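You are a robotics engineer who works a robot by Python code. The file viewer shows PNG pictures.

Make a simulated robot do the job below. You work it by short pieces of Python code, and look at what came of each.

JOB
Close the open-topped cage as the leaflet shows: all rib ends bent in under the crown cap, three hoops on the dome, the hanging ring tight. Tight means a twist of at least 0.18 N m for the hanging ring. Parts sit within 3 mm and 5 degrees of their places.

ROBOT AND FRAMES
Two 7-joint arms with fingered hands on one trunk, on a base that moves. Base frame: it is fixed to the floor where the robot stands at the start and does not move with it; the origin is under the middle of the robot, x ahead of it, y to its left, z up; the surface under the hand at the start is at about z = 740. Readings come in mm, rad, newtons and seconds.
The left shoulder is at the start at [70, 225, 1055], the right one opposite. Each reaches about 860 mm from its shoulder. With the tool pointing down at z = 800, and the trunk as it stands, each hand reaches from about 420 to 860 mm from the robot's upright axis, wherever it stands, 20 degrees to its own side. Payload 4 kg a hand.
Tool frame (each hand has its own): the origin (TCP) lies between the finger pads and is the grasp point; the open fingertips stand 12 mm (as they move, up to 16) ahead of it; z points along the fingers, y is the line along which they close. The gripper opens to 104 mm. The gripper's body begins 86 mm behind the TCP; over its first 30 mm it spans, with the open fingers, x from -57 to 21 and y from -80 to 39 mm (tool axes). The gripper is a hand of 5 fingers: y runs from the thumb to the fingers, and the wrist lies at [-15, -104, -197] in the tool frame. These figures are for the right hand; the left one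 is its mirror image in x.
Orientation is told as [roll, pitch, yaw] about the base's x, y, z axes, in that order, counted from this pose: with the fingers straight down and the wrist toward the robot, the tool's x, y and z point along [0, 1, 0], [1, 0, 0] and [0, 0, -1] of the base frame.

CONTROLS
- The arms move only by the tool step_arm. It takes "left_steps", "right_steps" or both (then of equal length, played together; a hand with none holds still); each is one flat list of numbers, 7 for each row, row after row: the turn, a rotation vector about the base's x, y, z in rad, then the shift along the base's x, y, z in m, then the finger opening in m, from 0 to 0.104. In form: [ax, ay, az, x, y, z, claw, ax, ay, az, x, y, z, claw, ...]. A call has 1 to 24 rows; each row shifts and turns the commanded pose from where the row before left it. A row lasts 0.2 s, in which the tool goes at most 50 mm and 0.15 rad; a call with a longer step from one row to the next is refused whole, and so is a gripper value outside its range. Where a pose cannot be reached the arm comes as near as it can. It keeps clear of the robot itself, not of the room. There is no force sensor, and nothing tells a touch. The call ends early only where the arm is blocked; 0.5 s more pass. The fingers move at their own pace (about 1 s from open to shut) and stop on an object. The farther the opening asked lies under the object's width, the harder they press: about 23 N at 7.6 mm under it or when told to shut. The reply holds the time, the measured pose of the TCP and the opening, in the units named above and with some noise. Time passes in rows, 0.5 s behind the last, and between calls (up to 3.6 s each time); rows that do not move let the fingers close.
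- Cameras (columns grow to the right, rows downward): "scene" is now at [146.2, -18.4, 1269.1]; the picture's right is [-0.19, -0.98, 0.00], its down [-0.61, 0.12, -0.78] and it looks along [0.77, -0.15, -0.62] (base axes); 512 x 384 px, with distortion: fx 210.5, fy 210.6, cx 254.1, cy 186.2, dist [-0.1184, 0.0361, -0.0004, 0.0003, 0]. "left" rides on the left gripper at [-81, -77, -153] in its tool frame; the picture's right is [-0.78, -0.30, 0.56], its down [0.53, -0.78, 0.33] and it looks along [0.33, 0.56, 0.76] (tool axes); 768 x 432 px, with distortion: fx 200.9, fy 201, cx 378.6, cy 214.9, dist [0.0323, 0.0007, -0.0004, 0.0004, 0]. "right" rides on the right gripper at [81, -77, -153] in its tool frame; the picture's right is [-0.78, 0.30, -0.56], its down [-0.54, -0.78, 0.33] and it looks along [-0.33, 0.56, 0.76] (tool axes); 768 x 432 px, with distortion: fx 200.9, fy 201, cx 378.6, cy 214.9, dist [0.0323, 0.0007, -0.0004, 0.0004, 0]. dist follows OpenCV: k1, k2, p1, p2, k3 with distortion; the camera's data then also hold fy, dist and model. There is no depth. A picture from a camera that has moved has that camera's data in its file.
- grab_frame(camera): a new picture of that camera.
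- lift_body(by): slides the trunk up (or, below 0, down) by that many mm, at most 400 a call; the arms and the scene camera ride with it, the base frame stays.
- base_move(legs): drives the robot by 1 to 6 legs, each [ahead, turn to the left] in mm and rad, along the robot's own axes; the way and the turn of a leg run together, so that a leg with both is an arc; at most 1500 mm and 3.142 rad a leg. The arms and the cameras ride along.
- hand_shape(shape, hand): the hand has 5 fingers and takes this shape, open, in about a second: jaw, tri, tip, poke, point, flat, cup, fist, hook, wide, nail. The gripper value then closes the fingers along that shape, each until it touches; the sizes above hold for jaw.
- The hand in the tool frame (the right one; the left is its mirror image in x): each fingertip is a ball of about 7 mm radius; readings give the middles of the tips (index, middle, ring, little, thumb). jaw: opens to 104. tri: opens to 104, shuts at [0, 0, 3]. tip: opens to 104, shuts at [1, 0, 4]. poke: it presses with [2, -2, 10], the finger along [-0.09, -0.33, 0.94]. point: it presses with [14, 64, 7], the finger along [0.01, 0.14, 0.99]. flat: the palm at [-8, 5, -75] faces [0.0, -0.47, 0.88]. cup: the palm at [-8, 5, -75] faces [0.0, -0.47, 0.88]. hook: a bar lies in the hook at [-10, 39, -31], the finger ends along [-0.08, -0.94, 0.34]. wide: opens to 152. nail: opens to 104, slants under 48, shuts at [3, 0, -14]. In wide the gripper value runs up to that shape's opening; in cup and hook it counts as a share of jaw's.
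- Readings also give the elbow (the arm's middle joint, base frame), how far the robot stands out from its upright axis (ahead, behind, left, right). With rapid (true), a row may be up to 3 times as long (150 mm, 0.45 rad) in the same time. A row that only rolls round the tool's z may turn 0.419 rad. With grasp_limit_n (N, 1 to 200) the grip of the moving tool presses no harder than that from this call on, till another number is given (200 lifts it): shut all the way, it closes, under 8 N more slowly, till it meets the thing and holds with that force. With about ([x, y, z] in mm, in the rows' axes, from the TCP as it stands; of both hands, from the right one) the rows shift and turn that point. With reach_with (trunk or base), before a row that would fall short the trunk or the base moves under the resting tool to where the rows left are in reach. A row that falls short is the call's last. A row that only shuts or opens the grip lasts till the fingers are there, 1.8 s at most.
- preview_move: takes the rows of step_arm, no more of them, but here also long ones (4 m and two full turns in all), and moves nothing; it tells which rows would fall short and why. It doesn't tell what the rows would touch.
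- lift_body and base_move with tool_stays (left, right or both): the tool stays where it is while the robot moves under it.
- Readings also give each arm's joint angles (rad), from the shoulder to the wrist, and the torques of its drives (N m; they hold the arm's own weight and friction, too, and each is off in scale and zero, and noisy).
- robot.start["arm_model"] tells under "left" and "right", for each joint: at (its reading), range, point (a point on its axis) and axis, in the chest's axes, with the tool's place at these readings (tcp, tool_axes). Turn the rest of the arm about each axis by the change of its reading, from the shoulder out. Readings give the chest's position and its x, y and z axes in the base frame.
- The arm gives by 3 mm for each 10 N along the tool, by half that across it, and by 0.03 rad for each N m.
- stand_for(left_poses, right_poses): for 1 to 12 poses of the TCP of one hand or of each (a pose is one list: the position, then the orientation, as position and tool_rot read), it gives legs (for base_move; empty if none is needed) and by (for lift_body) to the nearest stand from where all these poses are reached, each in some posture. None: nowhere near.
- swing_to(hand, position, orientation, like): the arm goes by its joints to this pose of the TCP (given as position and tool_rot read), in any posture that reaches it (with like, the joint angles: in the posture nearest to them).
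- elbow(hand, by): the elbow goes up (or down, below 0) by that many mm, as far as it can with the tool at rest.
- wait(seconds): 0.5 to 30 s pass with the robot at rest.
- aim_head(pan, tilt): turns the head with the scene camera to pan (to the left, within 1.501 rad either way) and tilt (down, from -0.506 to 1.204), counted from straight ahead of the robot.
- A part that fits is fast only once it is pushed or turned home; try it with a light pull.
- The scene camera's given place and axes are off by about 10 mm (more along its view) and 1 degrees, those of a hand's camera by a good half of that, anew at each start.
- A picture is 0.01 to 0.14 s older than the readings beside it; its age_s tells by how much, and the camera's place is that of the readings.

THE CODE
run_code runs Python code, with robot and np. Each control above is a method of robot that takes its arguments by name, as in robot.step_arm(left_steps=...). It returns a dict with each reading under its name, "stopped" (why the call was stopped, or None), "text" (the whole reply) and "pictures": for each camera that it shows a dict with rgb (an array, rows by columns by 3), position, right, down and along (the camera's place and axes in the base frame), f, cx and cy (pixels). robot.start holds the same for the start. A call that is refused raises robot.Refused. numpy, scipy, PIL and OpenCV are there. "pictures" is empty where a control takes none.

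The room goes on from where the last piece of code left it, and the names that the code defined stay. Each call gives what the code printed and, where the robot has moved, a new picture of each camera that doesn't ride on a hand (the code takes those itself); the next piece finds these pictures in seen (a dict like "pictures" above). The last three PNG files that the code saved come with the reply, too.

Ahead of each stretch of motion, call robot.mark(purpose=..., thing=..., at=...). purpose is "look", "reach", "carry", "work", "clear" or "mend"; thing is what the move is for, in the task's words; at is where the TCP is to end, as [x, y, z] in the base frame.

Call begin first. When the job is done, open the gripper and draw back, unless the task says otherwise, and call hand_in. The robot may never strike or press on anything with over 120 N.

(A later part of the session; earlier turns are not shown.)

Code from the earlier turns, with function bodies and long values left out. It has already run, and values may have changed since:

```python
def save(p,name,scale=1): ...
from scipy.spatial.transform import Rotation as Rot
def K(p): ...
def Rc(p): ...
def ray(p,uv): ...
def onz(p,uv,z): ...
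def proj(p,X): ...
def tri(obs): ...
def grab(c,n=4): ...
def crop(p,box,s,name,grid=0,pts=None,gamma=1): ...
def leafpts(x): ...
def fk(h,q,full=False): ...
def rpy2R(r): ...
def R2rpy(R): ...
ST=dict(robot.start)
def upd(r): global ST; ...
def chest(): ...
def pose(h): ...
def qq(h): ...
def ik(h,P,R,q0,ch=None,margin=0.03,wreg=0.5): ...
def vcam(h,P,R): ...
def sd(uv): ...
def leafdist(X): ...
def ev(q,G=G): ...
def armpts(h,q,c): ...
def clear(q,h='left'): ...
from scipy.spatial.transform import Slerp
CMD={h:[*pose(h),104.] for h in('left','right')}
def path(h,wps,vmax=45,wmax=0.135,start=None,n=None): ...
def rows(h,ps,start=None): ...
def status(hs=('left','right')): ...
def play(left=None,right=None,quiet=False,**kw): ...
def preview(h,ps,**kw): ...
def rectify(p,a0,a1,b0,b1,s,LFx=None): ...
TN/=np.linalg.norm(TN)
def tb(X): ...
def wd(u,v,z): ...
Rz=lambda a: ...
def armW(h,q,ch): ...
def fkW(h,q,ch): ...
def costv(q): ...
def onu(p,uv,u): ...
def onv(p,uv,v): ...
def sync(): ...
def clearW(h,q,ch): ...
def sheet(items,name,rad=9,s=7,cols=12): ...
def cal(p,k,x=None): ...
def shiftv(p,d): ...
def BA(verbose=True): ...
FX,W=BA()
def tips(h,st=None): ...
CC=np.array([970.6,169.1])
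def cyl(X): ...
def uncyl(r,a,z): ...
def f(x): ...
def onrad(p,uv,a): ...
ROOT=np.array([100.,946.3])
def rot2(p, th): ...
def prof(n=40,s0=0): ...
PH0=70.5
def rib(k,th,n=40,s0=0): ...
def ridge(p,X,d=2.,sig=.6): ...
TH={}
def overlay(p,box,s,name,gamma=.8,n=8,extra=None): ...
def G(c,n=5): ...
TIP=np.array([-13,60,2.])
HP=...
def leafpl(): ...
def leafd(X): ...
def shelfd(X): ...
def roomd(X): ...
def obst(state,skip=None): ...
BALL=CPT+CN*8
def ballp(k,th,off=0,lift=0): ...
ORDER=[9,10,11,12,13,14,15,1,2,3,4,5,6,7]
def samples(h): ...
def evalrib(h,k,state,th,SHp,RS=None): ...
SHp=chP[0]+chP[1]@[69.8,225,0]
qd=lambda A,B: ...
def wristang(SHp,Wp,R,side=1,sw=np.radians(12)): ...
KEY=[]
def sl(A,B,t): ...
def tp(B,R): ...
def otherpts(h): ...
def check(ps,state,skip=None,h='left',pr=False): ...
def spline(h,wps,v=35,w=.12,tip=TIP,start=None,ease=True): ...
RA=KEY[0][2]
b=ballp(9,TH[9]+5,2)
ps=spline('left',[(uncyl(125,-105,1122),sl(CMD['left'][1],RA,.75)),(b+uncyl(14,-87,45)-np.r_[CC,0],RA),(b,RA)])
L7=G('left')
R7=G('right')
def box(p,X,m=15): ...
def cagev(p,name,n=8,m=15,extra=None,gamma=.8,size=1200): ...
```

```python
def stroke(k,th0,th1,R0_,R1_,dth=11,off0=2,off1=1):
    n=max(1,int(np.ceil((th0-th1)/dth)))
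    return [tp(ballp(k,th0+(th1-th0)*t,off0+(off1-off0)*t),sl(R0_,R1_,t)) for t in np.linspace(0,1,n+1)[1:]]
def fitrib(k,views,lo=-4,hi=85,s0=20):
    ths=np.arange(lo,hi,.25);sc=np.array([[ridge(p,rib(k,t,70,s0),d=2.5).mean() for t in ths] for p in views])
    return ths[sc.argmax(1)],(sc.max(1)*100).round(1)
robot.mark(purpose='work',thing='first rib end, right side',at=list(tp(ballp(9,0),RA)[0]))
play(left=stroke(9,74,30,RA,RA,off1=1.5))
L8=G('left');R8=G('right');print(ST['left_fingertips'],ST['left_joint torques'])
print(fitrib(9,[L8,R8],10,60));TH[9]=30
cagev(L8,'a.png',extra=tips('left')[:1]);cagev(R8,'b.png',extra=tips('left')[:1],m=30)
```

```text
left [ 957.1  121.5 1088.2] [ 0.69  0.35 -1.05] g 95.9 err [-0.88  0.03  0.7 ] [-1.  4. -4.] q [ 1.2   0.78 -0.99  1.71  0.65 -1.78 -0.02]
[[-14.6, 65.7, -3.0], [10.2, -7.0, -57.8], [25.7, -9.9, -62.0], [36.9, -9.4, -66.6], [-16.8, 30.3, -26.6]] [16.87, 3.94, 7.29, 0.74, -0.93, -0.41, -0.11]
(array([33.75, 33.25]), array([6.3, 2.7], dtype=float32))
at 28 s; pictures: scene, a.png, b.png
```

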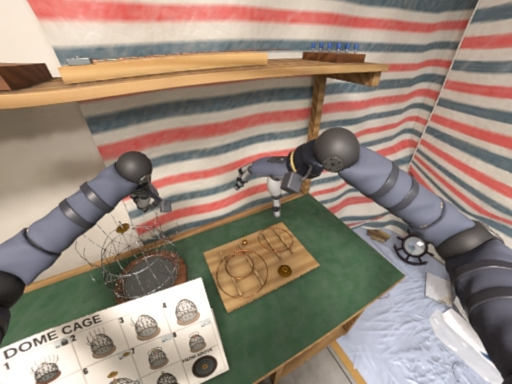

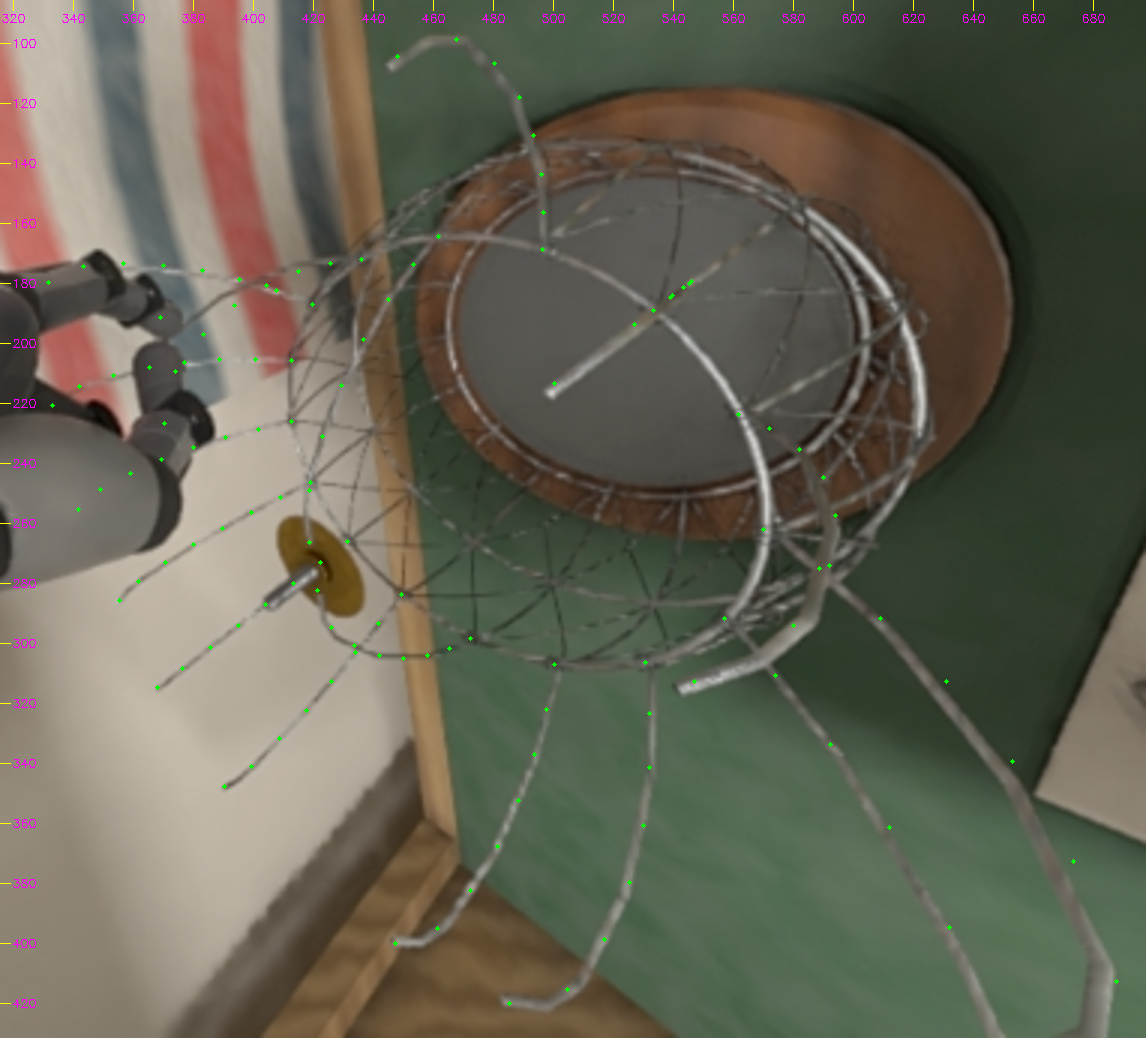

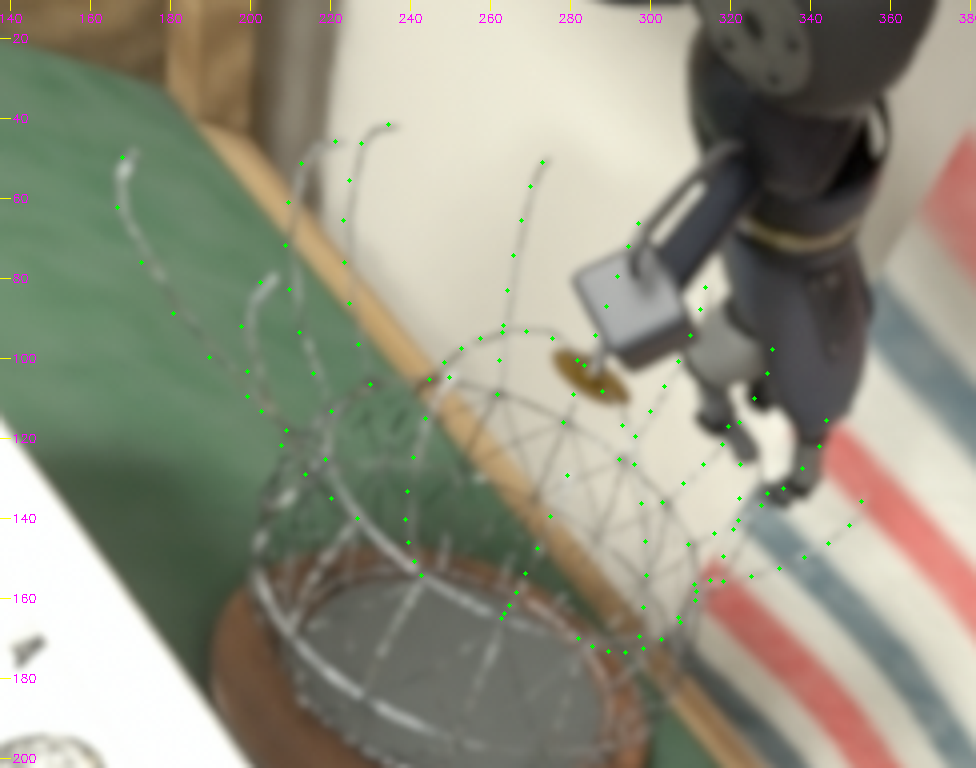

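```python
LOG=[]
def upd(r):
    for k,v in r.items():
        if k not in('pictures',): ST[k]=v
    LOG.append({k:v for k,v in ST.items() if k not in('text','arm_model')});return r
upd(robot.grab_frame(camera='left'))
def rel(k,X):
    a=np.radians(PH0+22.5*k);d=np.array(X)[:2]-CC;r=d@[np.cos(a),np.sin(a)];t=d@[-np.sin(a),np.cos(a)]
    v=np.array([r,X[2]])-ROOT;b=BALL-ROOT
    return 'r %.1f t %.1f z %.1f lever %.1f ang %.1f'%(r,t,X[2],np.linalg.norm(v),np.degrees(np.arctan2(v[0],v[1])-np.arctan2(b[0],b[1])))
print(rel(9,tips('left')[0]),np.linalg.norm(BALL-ROOT))
play(left=stroke(9,30,-1,RA,RA,off0=1.5,off1=2,dth=9))
L9=G('left');R9=G('right');print(ST['left_fingertips'],ST['left_joint torques'],rel(9,tips('left')[0]))
print(fitrib(9,[L9,R9],-5,30));TH[9]=0
cagev(L9,'a.png',extra=tips('left')[:1]);crop(L9,(330,150,450,270),9,'b.png',20,gamma=.7)
```

```text
r 105.6 t -0.8 z 1059.1 lever 112.9 ang 33.9 111.40899963647465
left [ 956.1  177.7 1071.2] [ 0.7   0.34 -1.05] g 95.9 err [ 0.61 -0.8   0.64] [-4. -2. -5.] q [ 1.1   0.95 -0.95  1.87  0.69 -1.74  0.  ]
[[-12.9, 62.1, -0.4], [10.2, -7.0, -57.8], [25.7, -9.9, -62.0], [36.9, -9.4, -66.6], [-16.8, 30.3, -26.6]] [13.39, 5.31, 6.82, 1.04, -0.55, -0.37, -0.05] r 44.9 t 2.3 z 1042.7 lever 111.0 ang 1.3
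(array([-2.5,  7.5]), array([3.6, 3.3], dtype=float32))
at 29 s; pictures: scene, a.png, b.png
```

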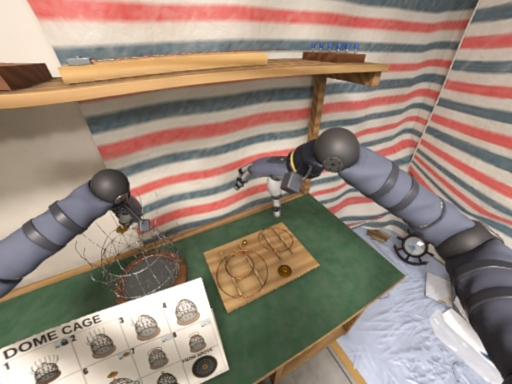

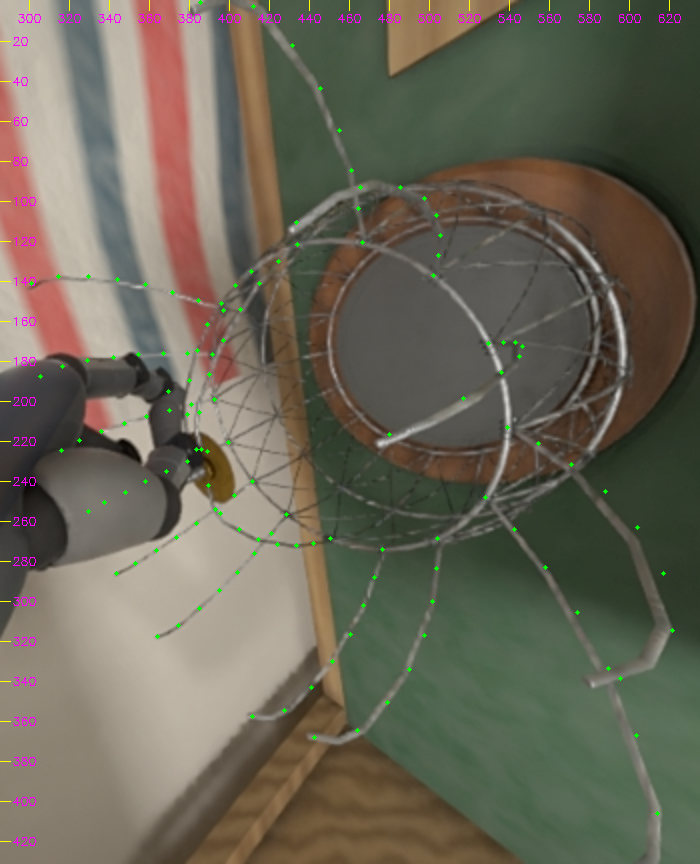

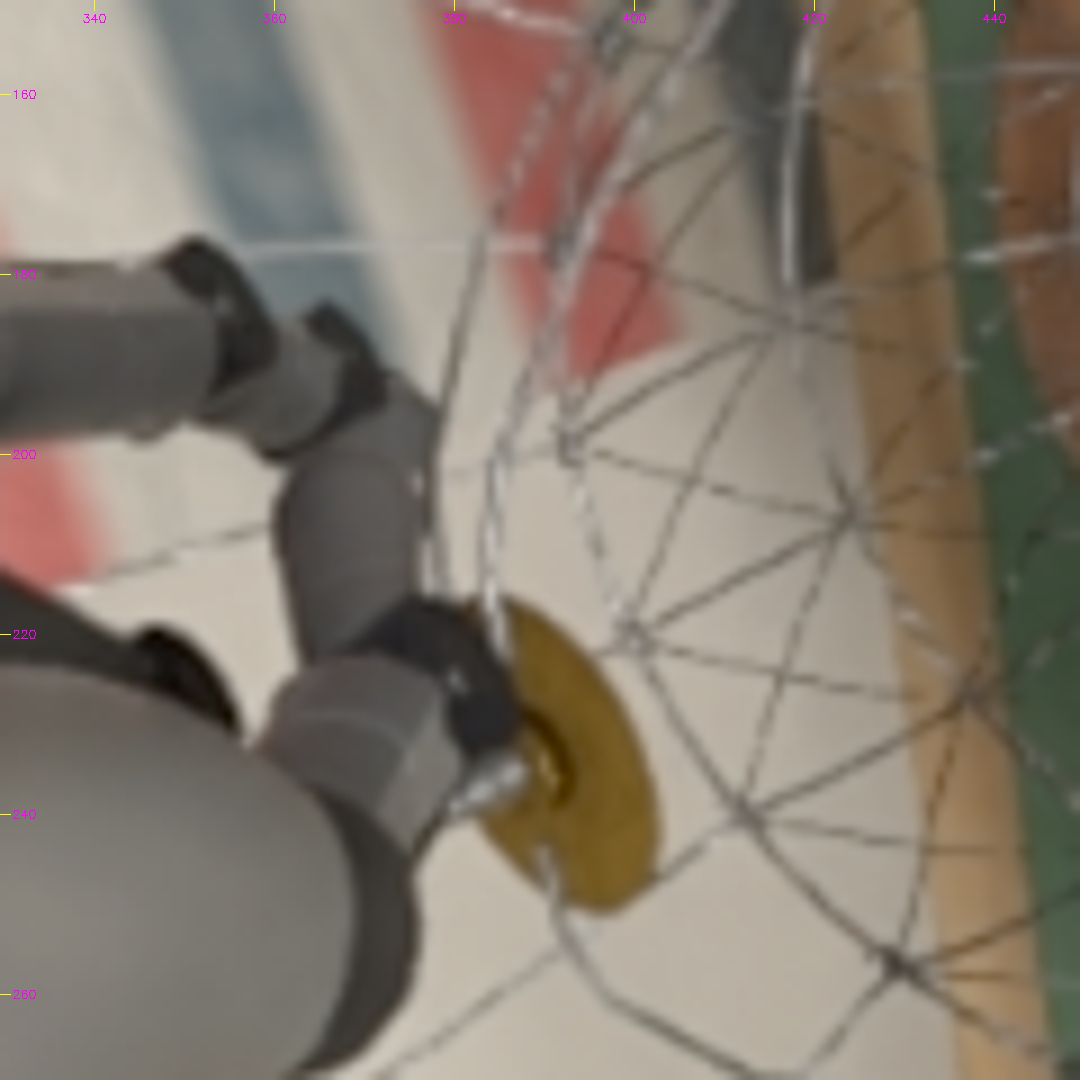

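```python
for t in(-2,0,2,4): print(t,proj(L9,rib(9,t,8,40)).round(1).tolist())
print(proj(L9,rib(8,0,8,40)).round(1).tolist(),proj(L9,uncyl(0,0,[1040.5,1066.8])))
cagev(R9,'b.png',extra=tips('left')[:1],m=30)
```

```text
-2 [[396.8, 152.0], [392.4, 159.8], [388.5, 168.6], [385.4, 178.4], [383.2, 189.3], [382.0, 201.1], [382.5, 213.7], [387.3, 226.0]]
0 [[396.0, 151.1], [391.3, 158.7], [387.0, 167.2], [383.5, 176.8], [380.8, 187.5], [379.2, 199.2], [379.3, 211.7], [383.8, 224.3]]
2 [[395.3, 150.3], [390.2, 157.5], [385.6, 165.7], [381.6, 175.1], [378.5, 185.6], [376.4, 197.1], [376.0, 209.6], [380.2, 222.4]]
4 [[394.5, 149.4], [389.1, 156.3], [384.1, 164.2], [379.8, 173.3], [376.3, 183.6], [373.7, 195.0], [372.8, 207.4], [376.6, 220.3]]
[[415.0, 141.3], [408.3, 150.5], [402.0, 160.7], [396.2, 172.0], [391.2, 184.3], [387.0, 197.4], [384.5, 211.1], [386.0, 224.2]] [[390.04 232.21]
 [370.45 242.59]]
at 29 s; pictures: b.png
```

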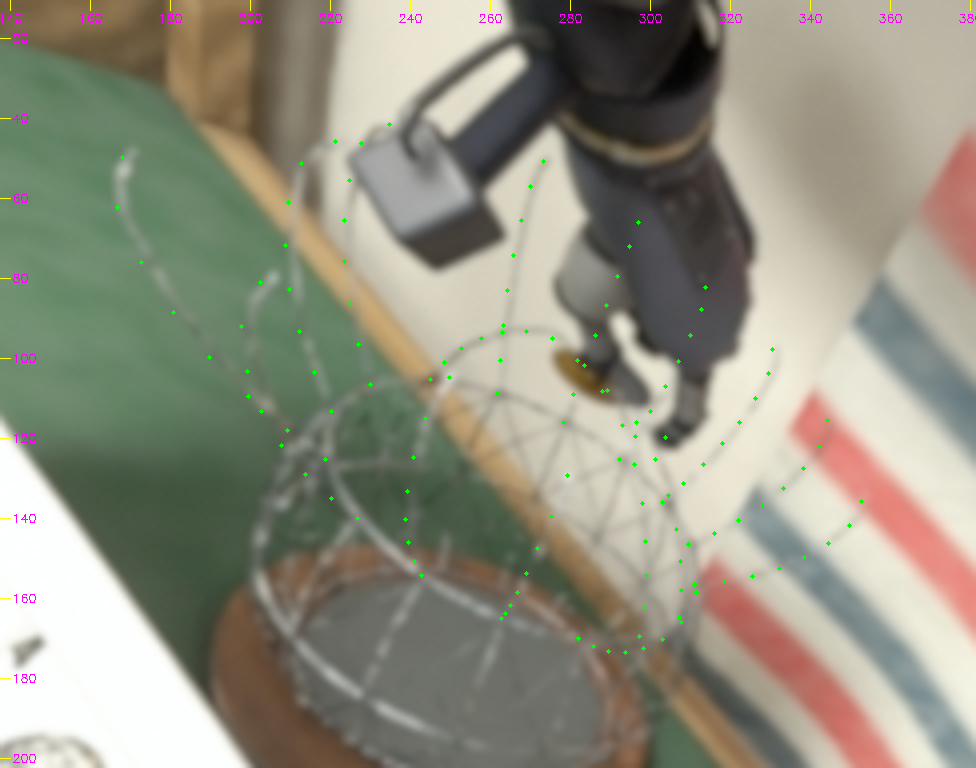

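```python
HALL=np.vstack([np.r_[TIP,7],HP])
def dense(ps,start,m=4):
    o=[];P,R=start[:2]
    for P1,R1,g in ps:
        for t in np.linspace(0,1,m+1)[1:]:o.append((P+(P1-P)*t,sl(R,R1,t)))
        P,R=P1,R1
    return o
def transit(k0,k1,R1,state,start=None,sb=8,verbose=True):
    start=start or CMD['left'];R0_=start[1];st=dict(state);st[k0]=sb
    T=obst(st);T0=obst(st,k0);b=ballp(k1,state[k1]+5,2);rb,ab,zb=cyl(b);a1=PH0+22.5*k1;a0=a1-22.5*((k1-k0)%16)
    w0=ballp(k0,sb+8,1,3);opts=[]
    for zt in(1097,1108,1120,1135):
        for dr in (6,14):
            for f in(.35,.7,1):
                opts.append([(w0,sl(R0_,R1,.08*f)),(uncyl(105,a0+(a1-a0)*f*.8,zt),sl(R0_,R1,.75*f)),(uncyl(rb+dr,a1,max(zb+32,zt-22)),R1),(b,R1)])
    for z in(1060,1075):
        for dr in(8,18):
            for fa in (0,.3):
              for f in (.3,.9):
                opts.append([(w0,sl(R0_,R1,.08*f)),(uncyl(rb-15,a1-22.5*(1-fa),(z+zb)/2+8),sl(R0_,R1,f*.8)),(uncyl(rb+dr,a1-10,zb+6),sl(R0_,R1,max(f,.8))),(b,R1)])
    best=None
    for o in opts:
        ps=spline('left',o,v=40,w=.14,start=start,ease=False);dn=dense(ps,start,3)
        X=np.array([P+HALL[:,:3]@R.T for P,R in dn]);d=T.query(X)[0]-HALL[:,3]-1;d0=T0.query(X[:4])[0]-HALL[:,3]-1
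        cl=min(d[4:].min(),d0.min()+3);rm=(roomd(X)-HALL[:,3]).min();reach=np.linalg.norm(X[:,31]-SHp,axis=1).max()
        L=np.linalg.norm(np.diff(X[:,0],axis=0),axis=1).sum()
        c=len(ps)+L/60+np.maximum(7-cl,0)**2*.7+np.maximum(35-rm,0)**2*.05+np.maximum(reach-615,0)**2*.02
        if best is None or c<best[0]:best=(c,ps,cl,rm,reach,L)
    if verbose:print('transit',k0,k1,'rows',len(best[1]),'clear %.1f room %.0f reach %.0f len %.0f'%best[2:])
    return best[1]
ch=chest();SHp=ch[0]+ch[1]@[69.8,225,0]
RK={k:[R for kk,th,R in KEY if kk==k] for k in ORDER}
ps=transit(9,10,RK[10][0],TH,sb=12);print([tuple(cyl(P+R@TIP).round()) for P,R,g in ps]);print(preview('left',ps))
```

```text
transit 9 10 rows 5 clear 4.7 room 66 reach 560 len 181
[(np.float64(77.0), np.float64(-86.0), np.float64(1057.0)), (np.float64(116.0), np.float64(-85.0), np.float64(1056.0)), (np.float64(155.0), np.float64(-81.0), np.float64(1053.0)), (np.float64(184.0), np.float64(-75.0), np.float64(1035.0)), (np.float64(177.0), np.float64(-64.0), np.float64(1027.0))]
every row is in reach
left fingertips at the last pose, as now bent (base frame): [[1049.0, 8.0, 1027.0], [1005.0, 29.0, 1107.0], [1013.0, 34.0, 1120.0], [1020.0, 35.0, 1130.0], [1019.0, 12.0, 1055.0]]
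at 29 s; pictures: scene
```

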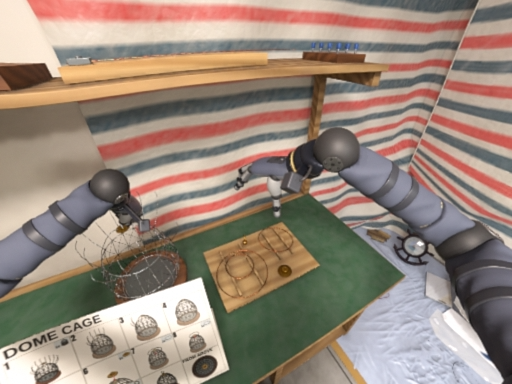

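```python
robot.mark(purpose='reach',thing='next rib end',at=list(ps[-1][0]))
play(left=ps)
La=G('left');Ra=G('right');print(ST['left_fingertips'],ST['left_joint torques'],rel(10,tips('left')[0]))
print(fitrib(9,[La,Ra],-5,30),fitrib(10,[La,Ra],50,80))
cagev(La,'a.png',extra=tips('left')[:1]);cagev(Ra,'b.png',n=0)
```

```text
left [1021.3   56.4 1055.7] [ 0.7   0.35 -0.87] g 95.9 err [ 0.51 -0.17 -1.27] [ 2.  3. -1.] q [ 1.29  0.5  -1.06  1.14  0.53 -1.64 -0.02]
[[-14.1, 61.5, 0.5], [10.2, -7.0, -57.8], [25.7, -9.9, -62.0], [36.9, -9.4, -66.6], [-16.8, 30.3, -26.6]] [19.37, 2.32, 6.39, 2.65, -0.79, 0.33, 0.04] r 178.9 t 0.9 z 1025.6 lever 111.8 ang 75.9
(array([ 1.  , -2.25]), array([9.7, 2.9], dtype=float32)) (array([69.  , 74.25]), array([4.5, 2.5], dtype=float32))
at 31 s; pictures: scene, a.png, b.png
```

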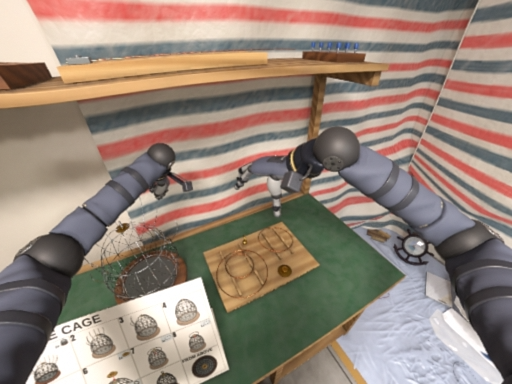

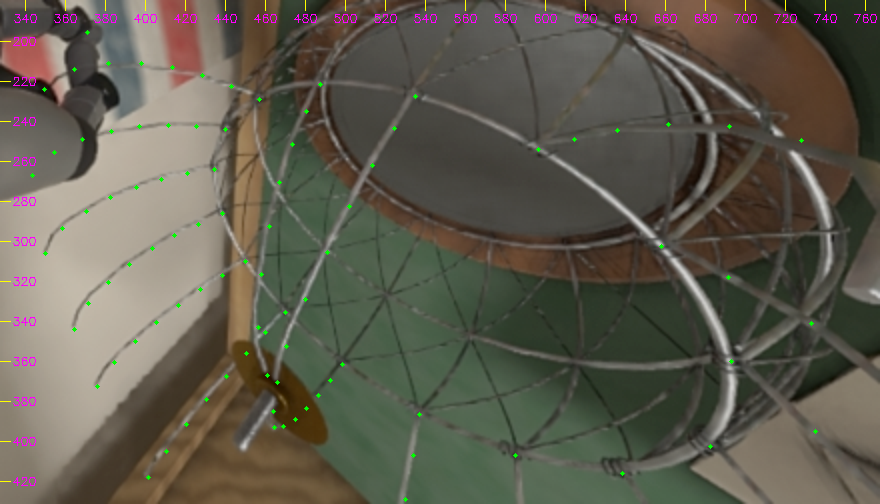

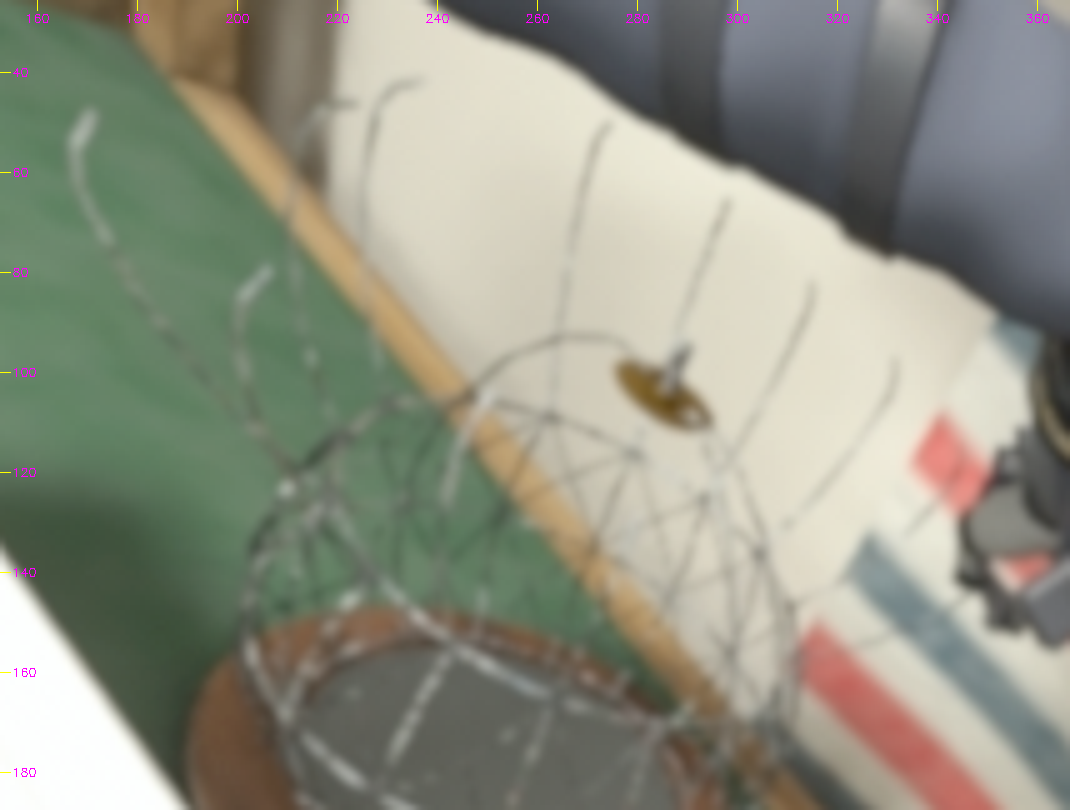

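```python
def fullstroke(k,end=-2):
    R0_,Rm,R1_=RK[k];t0=TH[k]+5;mid=TH[k]/2
    return stroke(k,t0,mid,CMD['left'][1],Rm,dth=13,off0=2.5,off1=2.5)+stroke(k,mid,3,Rm,sl(Rm,R1_,.9),dth=12,off0=2.5,off1=1.5)+[tp(ballp(k,end,1.5),R1_)]*2
def dorib(k,knext,end=-2,go=True):
    a=fullstroke(k,end);check(a,TH,skip=k)
    b=transit(k,knext,RK[knext][0],TH,start=a[-1],sb=2) if knext else []
    t=preview('left',a+b)
    if not t.startswith('every row'): print(t);return
    if not go:return
    robot.mark(purpose='work',thing='rib end %d, bent in to the hub'%(ORDER.index(k)+1),at=list(a[-1][0]))
    r=play(left=a,quiet=True)
    global LE
    LE=G('left',2);print(k,'end:',rel(k,tips('left')[0]),ST['left_fingertips'][0]);TH[k]=0.5
    if r['stopped'] or not b:return
    robot.mark(purpose='reach',thing='next rib end',at=list(b[-1][0]))
    play(left=b);print(rel(knext,tips('left')[0]),ST['left_fingertips'][0])
TH[9]=.5
dorib(10,11)
La=G('left');print(fitrib(10,[La],-5,30),fitrib(11,[La],50,80))
cagev(La,'a.png',extra=tips('left')[:1]);crop(LE,(330,150,450,270),6,'b.png',20,gamma=.7)
```

```text
min rib 6.7 (part 1,row 7) room 76 arm 106 other 124 ikerr 0.0 q6 1.84 n=9
transit 10 11 rows 5 clear 5.5 room 40 reach 572 len 165
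10 end: r 43.6 t -0.5 z 1041.3 lever 110.4 ang 0.3 [-13.1, 62.3, -0.2]
left [1059.9  100.3 1069.2] [ 0.87  0.35 -0.69] g 95.9 err [2.26 0.53 0.51] [-1.  0.  3.] q [ 1.32  0.51 -1.11  1.06  0.39 -1.66 -0.02]
r 167.5 t 1.3 z 1037.7 lever 113.6 ang 67.5 [-14.6, 62.2, -0.4]
(array([0.5]), array([5.4], dtype=float32)) (array([60.75]), array([8.3], dtype=float32))
at 34 s; pictures: scene, a.png, b.png
```

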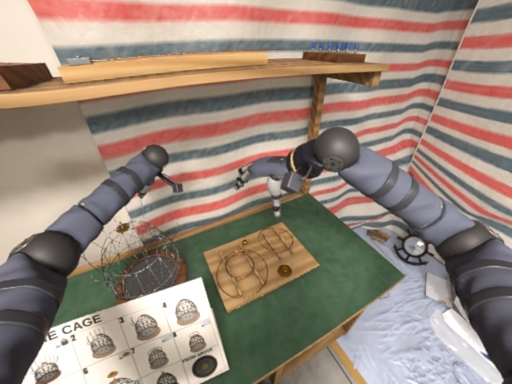

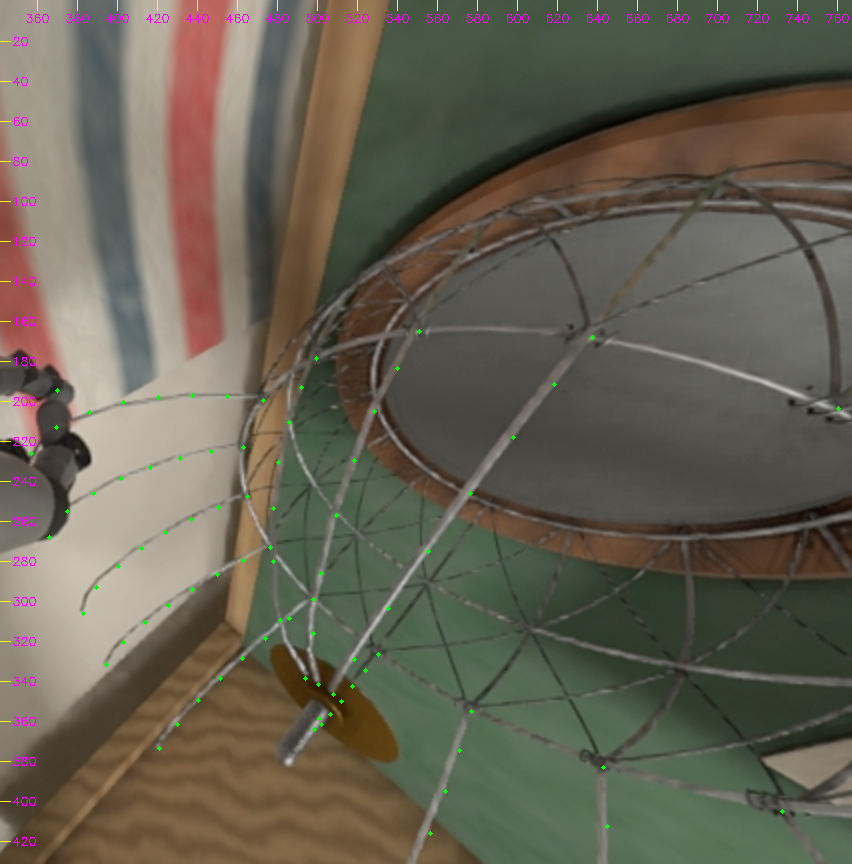

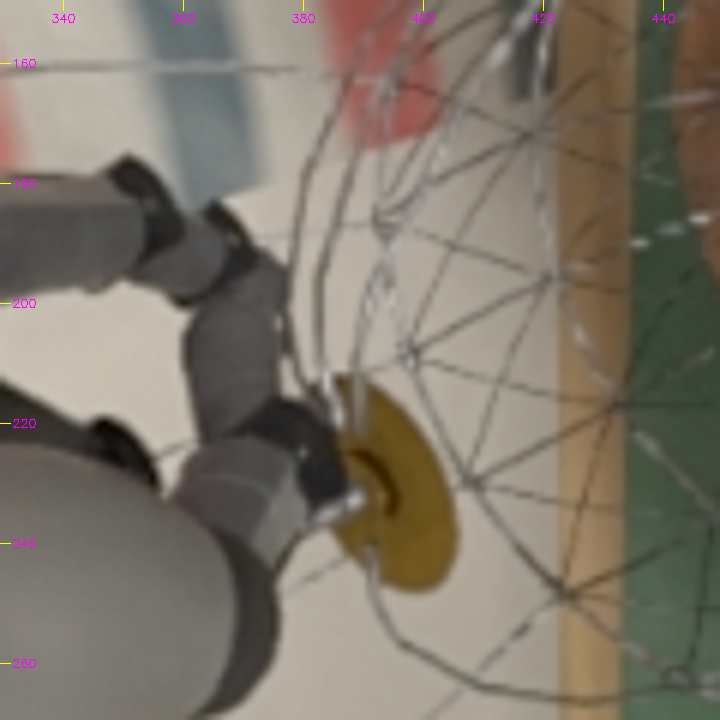

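```python
TIP=np.array([-14,61.5,.5]);HALL[0,:3]=TIP
dorib(11,12,end=-1.5)
La=G('left');print(fitrib(11,[La],-5,30),fitrib(12,[La],40,80))
cagev(La,'a.png',extra=tips('left')[:1]);crop(LE,(330,150,450,270),6,'b.png',20,gamma=.7)
dorib(12,13,go=False)
```

```text
min rib 6.2 (part 1,row 6) room 58 arm 104 other 167 ikerr 0.0 q6 1.80 n=8
transit 11 12 rows 5 clear 5.8 room 35 reach 578 len 150
11 end: r 40.9 t 4.9 z 1040.2 lever 110.9 ang -1.2 [-13.0, 62.0, 0.7]
left [1071.8  154.6 1075.8] [ 0.86  0.35 -0.52] g 95.9 err [-0.73  2.47  0.01] [-8.  1.  2.] q [ 1.33  0.58 -1.11  1.05  0.41 -1.73  0.04]
r 152.6 t 1.5 z 1044.8 lever 111.6 ang 59.1 [-13.9, 62.1, 0.0]
(array([0.25]), array([5.6], dtype=float32)) (array([54.5]), array([7.9], dtype=float32))
min rib 6.8 (part 9,row 5) room 53 arm 83 other 201 ikerr 0.0 q6 1.86 n=7
transit 12 13 rows 11 clear 7.2 room 29 reach 609 len 143
at 37 s; pictures: scene, a.png, b.png
```

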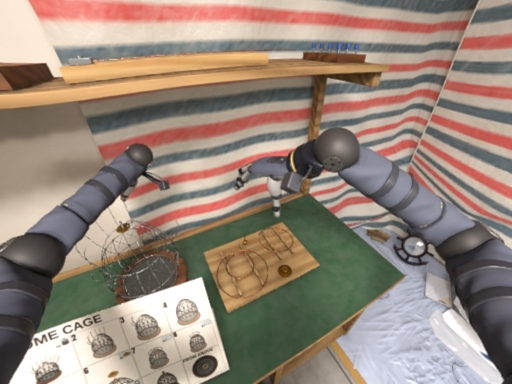

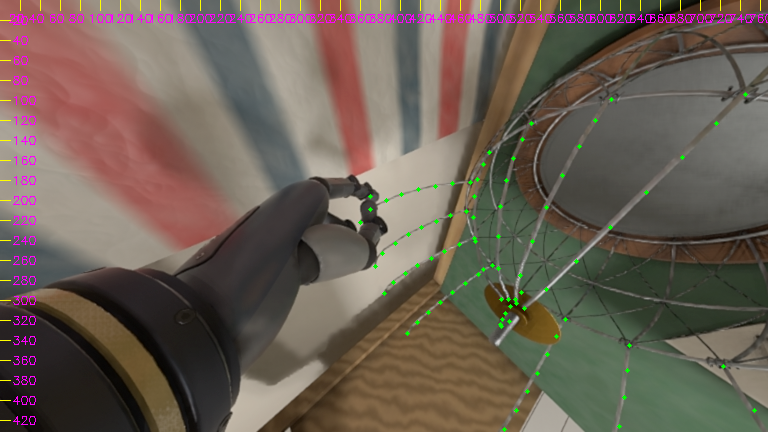

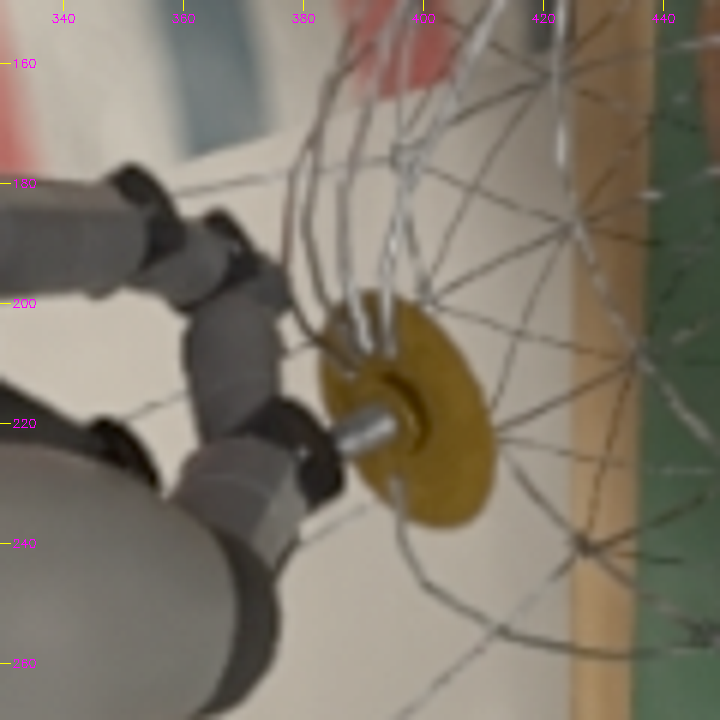

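```python
def line_uz(obs):
    A=[];b=[]
    for p,uv in obs:
        o,d=ray(p,uv);o=tb(o);d=np.array([d@TN,d[2]]);n=np.array([-d[1],d[0]])/np.linalg.norm(d);A.append(n);b.append(n@o[[0,2]])
    x=np.linalg.lstsq(np.array(A),np.array(b),rcond=None)[0];return x,np.array(A)@x-b
print('front lower',line_uz([(W['S4'],(256,83.5)),(W['S2'],(317,115)),(W['L4'],(100,188)),(W['R4'],(700,66))]))
print('tarp edge',[tb(tri([(W['S4'],a),(W['L4'],b)])[0]) for a,b in [((218.3,204.5),(476,296)),((219.8,212),(488,294)),((215.5,189),(448,302))]])
crop(W['L4'],(0,0,300,300),3,'a.png',20,pts=[(100,188)]);crop(W['R4'],(468,0,768,300),3,'b.png',20,pts=[(700,66)])
```

```text
front lower (array([ 355.91, 1414.31]), array([-0.24, -2.25, -1.52,  3.79]))
tarp edge [array([676.42, 908.9 , 835.5 ]), array([687.17, 908.27, 781.35]), array([669.05, 909.97, 931.45])]
at 37 s; pictures: a.png, b.png
```

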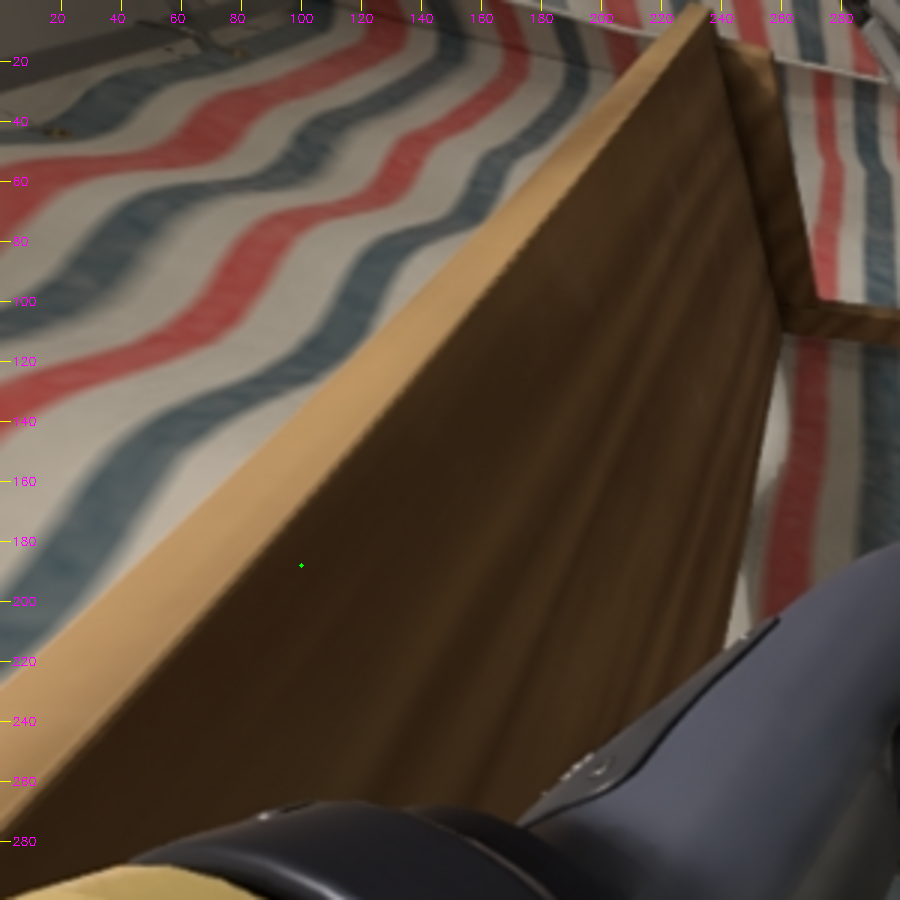

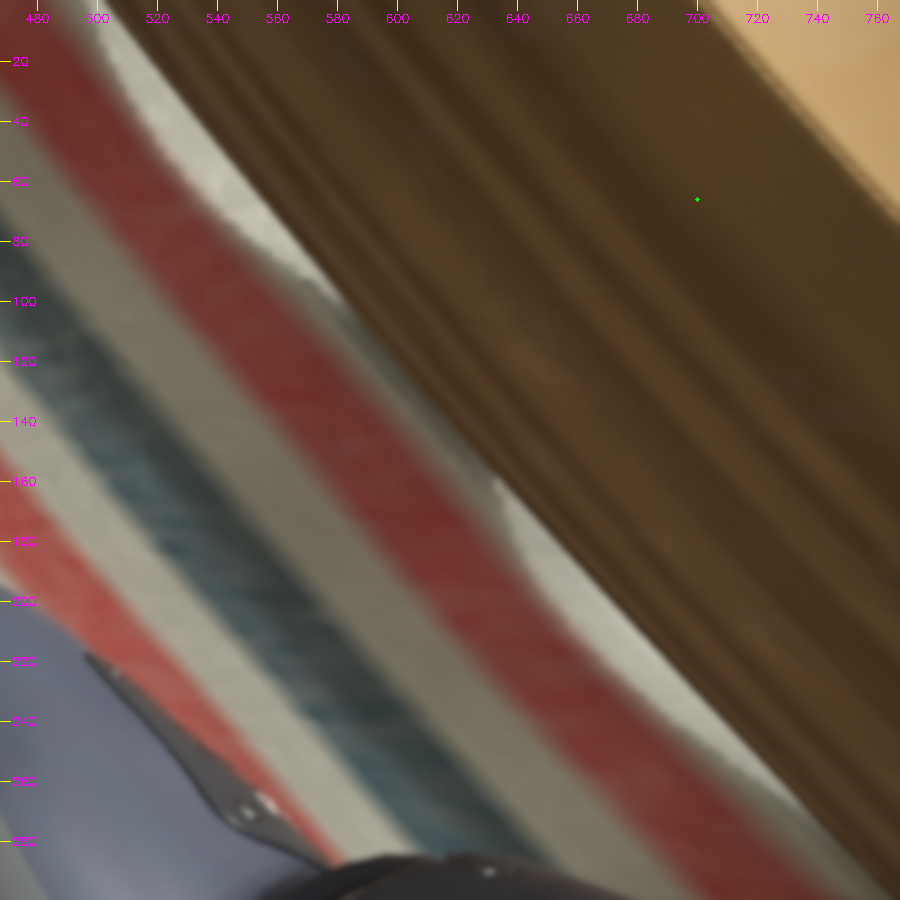

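```python
x,e=line_uz([(W['S4'],(256,83.5)),(W['S2'],(317,115)),(W['L4'],(100,168)),(W['R4'],(735,39))]);print(x,e)
SU,SZ=x
def shelfd(X):
    T=tb(X);return np.hypot(np.maximum(SU-5-T[...,0],0),np.maximum(np.maximum(SZ-4-T[...,2],T[...,2]-1470),0))
def roomd(X): return np.minimum(np.minimum(leafd(X),shelfd(X)),np.minimum(650-tb(X)[...,0],X[...,2]-745))
dorib(12,13,go=False)
a=fullstroke(12);b=transit(12,13,RK[13][0],TH,start=a[-1],sb=2);st=dict(TH);st[12]=0;check(b,st,pr=True)
```

```text
[ 344.24 1416.48] [ 0.18  1.52  1.28 -2.8 ]
min rib 6.8 (part 9,row 5) room 63 arm 93 other 201 ikerr 0.0 q6 1.86 n=7
transit 12 13 rows 11 clear 6.8 room 37 reach 609 len 138
transit 12 13 rows 11 clear 6.8 room 37 reach 609 len 138
[[ 29.1   0.   57.8  83.8 246.    0.   -1.8]
 [ 29.3   1.   53.7  79.4 283.1   0.   -1.7]
 [ 19.6   9.   51.   79.9 315.9   0.   -1.5]
 [ 13.    9.   45.5  83.7 343.6   0.   -1.5]
 [  9.6   9.   41.2  88.6 371.8   0.   -1.4]
 [ 10.6   9.   38.4  94.3 390.4   0.   -1.3]
 [ 12.8   7.   37.  100.8 399.9   0.   -1.3]
 [ 12.7   3.   36.9 107.7 409.4   0.   -1.2]
 [  9.7   3.   38.4 114.8 419.    0.   -1.3]
 [  7.6   3.   44.8 122.6 431.7   0.   -1.3]
 [  7.2   0.   52.8 125.4 446.7   0.   -1.4]]
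min rib 7.2 (part 0,row 10) room 37 arm 79 other 246 ikerr 0.0 q6 1.78 n=11
at 37 s; pictures: scene
```

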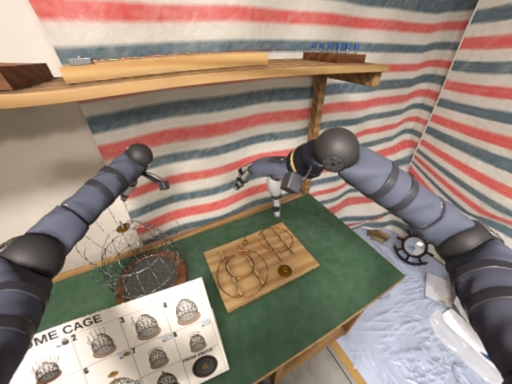

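```python
def box(p,X,m=15):
    X=X[(X-p['position'])@p['along']>30];uv=proj(p,X);H,Wd=p['rgb'].shape[:2]
    return (int(max(0,uv[:,0].min()-m)),int(max(0,uv[:,1].min()-m)),int(min(Wd,uv[:,0].max()+m)),int(min(H,uv[:,1].max()+m)))
dorib(12,13,end=-1.5)
La=G('left');print(fitrib(12,[La],-5,30),fitrib(13,[La],40,80),ST['left_elbow'])
cagev(La,'a.png',extra=tips('left')[:1]);crop(LE,(330,150,450,270),6,'b.png',20,gamma=.7)
```

```text
min rib 7.7 (part 9,row 5) room 63 arm 93 other 201 ikerr 0.0 q6 1.86 n=7
transit 12 13 rows 11 clear 6.8 room 37 reach 609 len 137
12 end: r 45.6 t -0.8 z 1041.1 lever 109.3 ang 1.2 [-11.7, 62.8, -0.4]
left [1154.7  206.9 1079.5] [ 0.87  0.35 -2.44] g 0.1 err [-0.85 -0.33 -1.57] [ 1. -3.  2.] q [ 1.16  0.94 -0.62  0.79  1.65 -1.35 -2.47]
r 136.7 t 1.3 z 1048.2 lever 108.3 ang 50.8 [-13.4, 62.7, 0.0]
(array([1.75]), array([7.3], dtype=float32)) (array([48.5]), array([5.4], dtype=float32)) [815.1, 455.3, 1186.1]
at 42 s; pictures: scene, a.png, b.png
```

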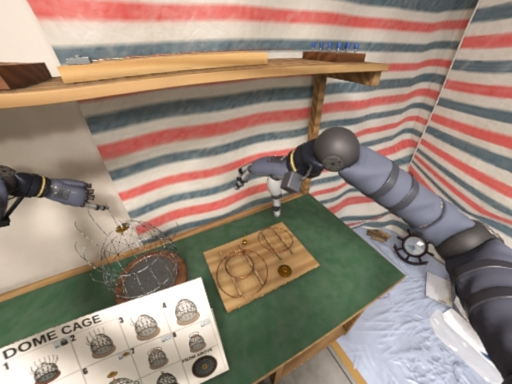

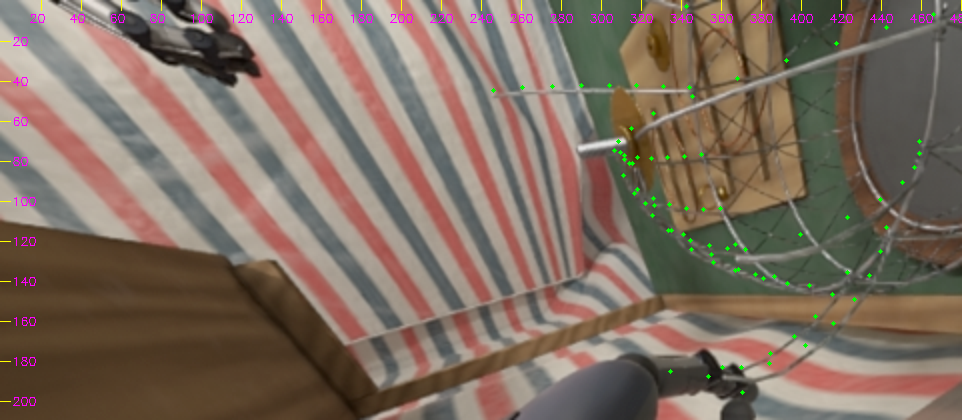

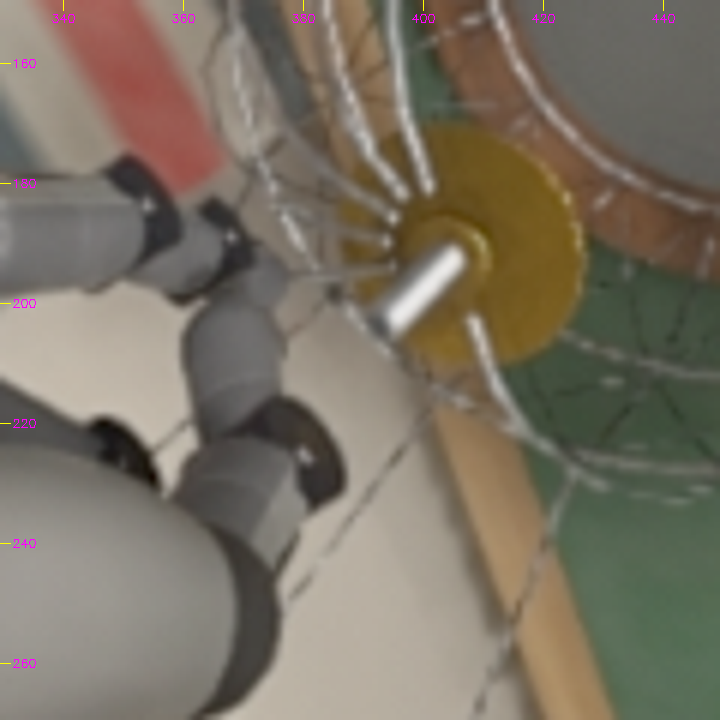

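```python
dorib(13,14,end=-2)
La=G('left');print(fitrib(13,[La],-5,30),fitrib(14,[La],40,80),ST['left_elbow'])
cagev(La,'a.png',extra=tips('left')[:1]);crop(LE,(320,120,450,250),6,'b.png',20,gamma=.7)
```

```text
min rib -2.1 (part 10,row 1) room 67 arm 123 other 370 ikerr 0.0 q6 1.34 n=7
transit 13 14 rows 5 clear 7.7 room 66 reach 614 len 178
13 end: r 43.3 t 4.0 z 1041.3 lever 110.7 ang 0.2 [-12.7, 58.1, 0.3]
left [1156.7  267.8 1073.2] [ 0.87  0.35 -2.44] g 0.0 err [0.48 0.4  0.28] [ 0. -2.  2.] q [ 1.07  1.03 -0.55  0.78  1.7  -1.4  -2.56]
r 154.8 t 3.4 z 1041.6 lever 109.9 ang 61.0 [-14.0, 62.7, 0.0]
(array([3.5]), array([7.9], dtype=float32)) (array([59.5]), array([4.5], dtype=float32)) [808.4, 488.0, 1183.7]
at 46 s; pictures: scene, a.png, b.png
```

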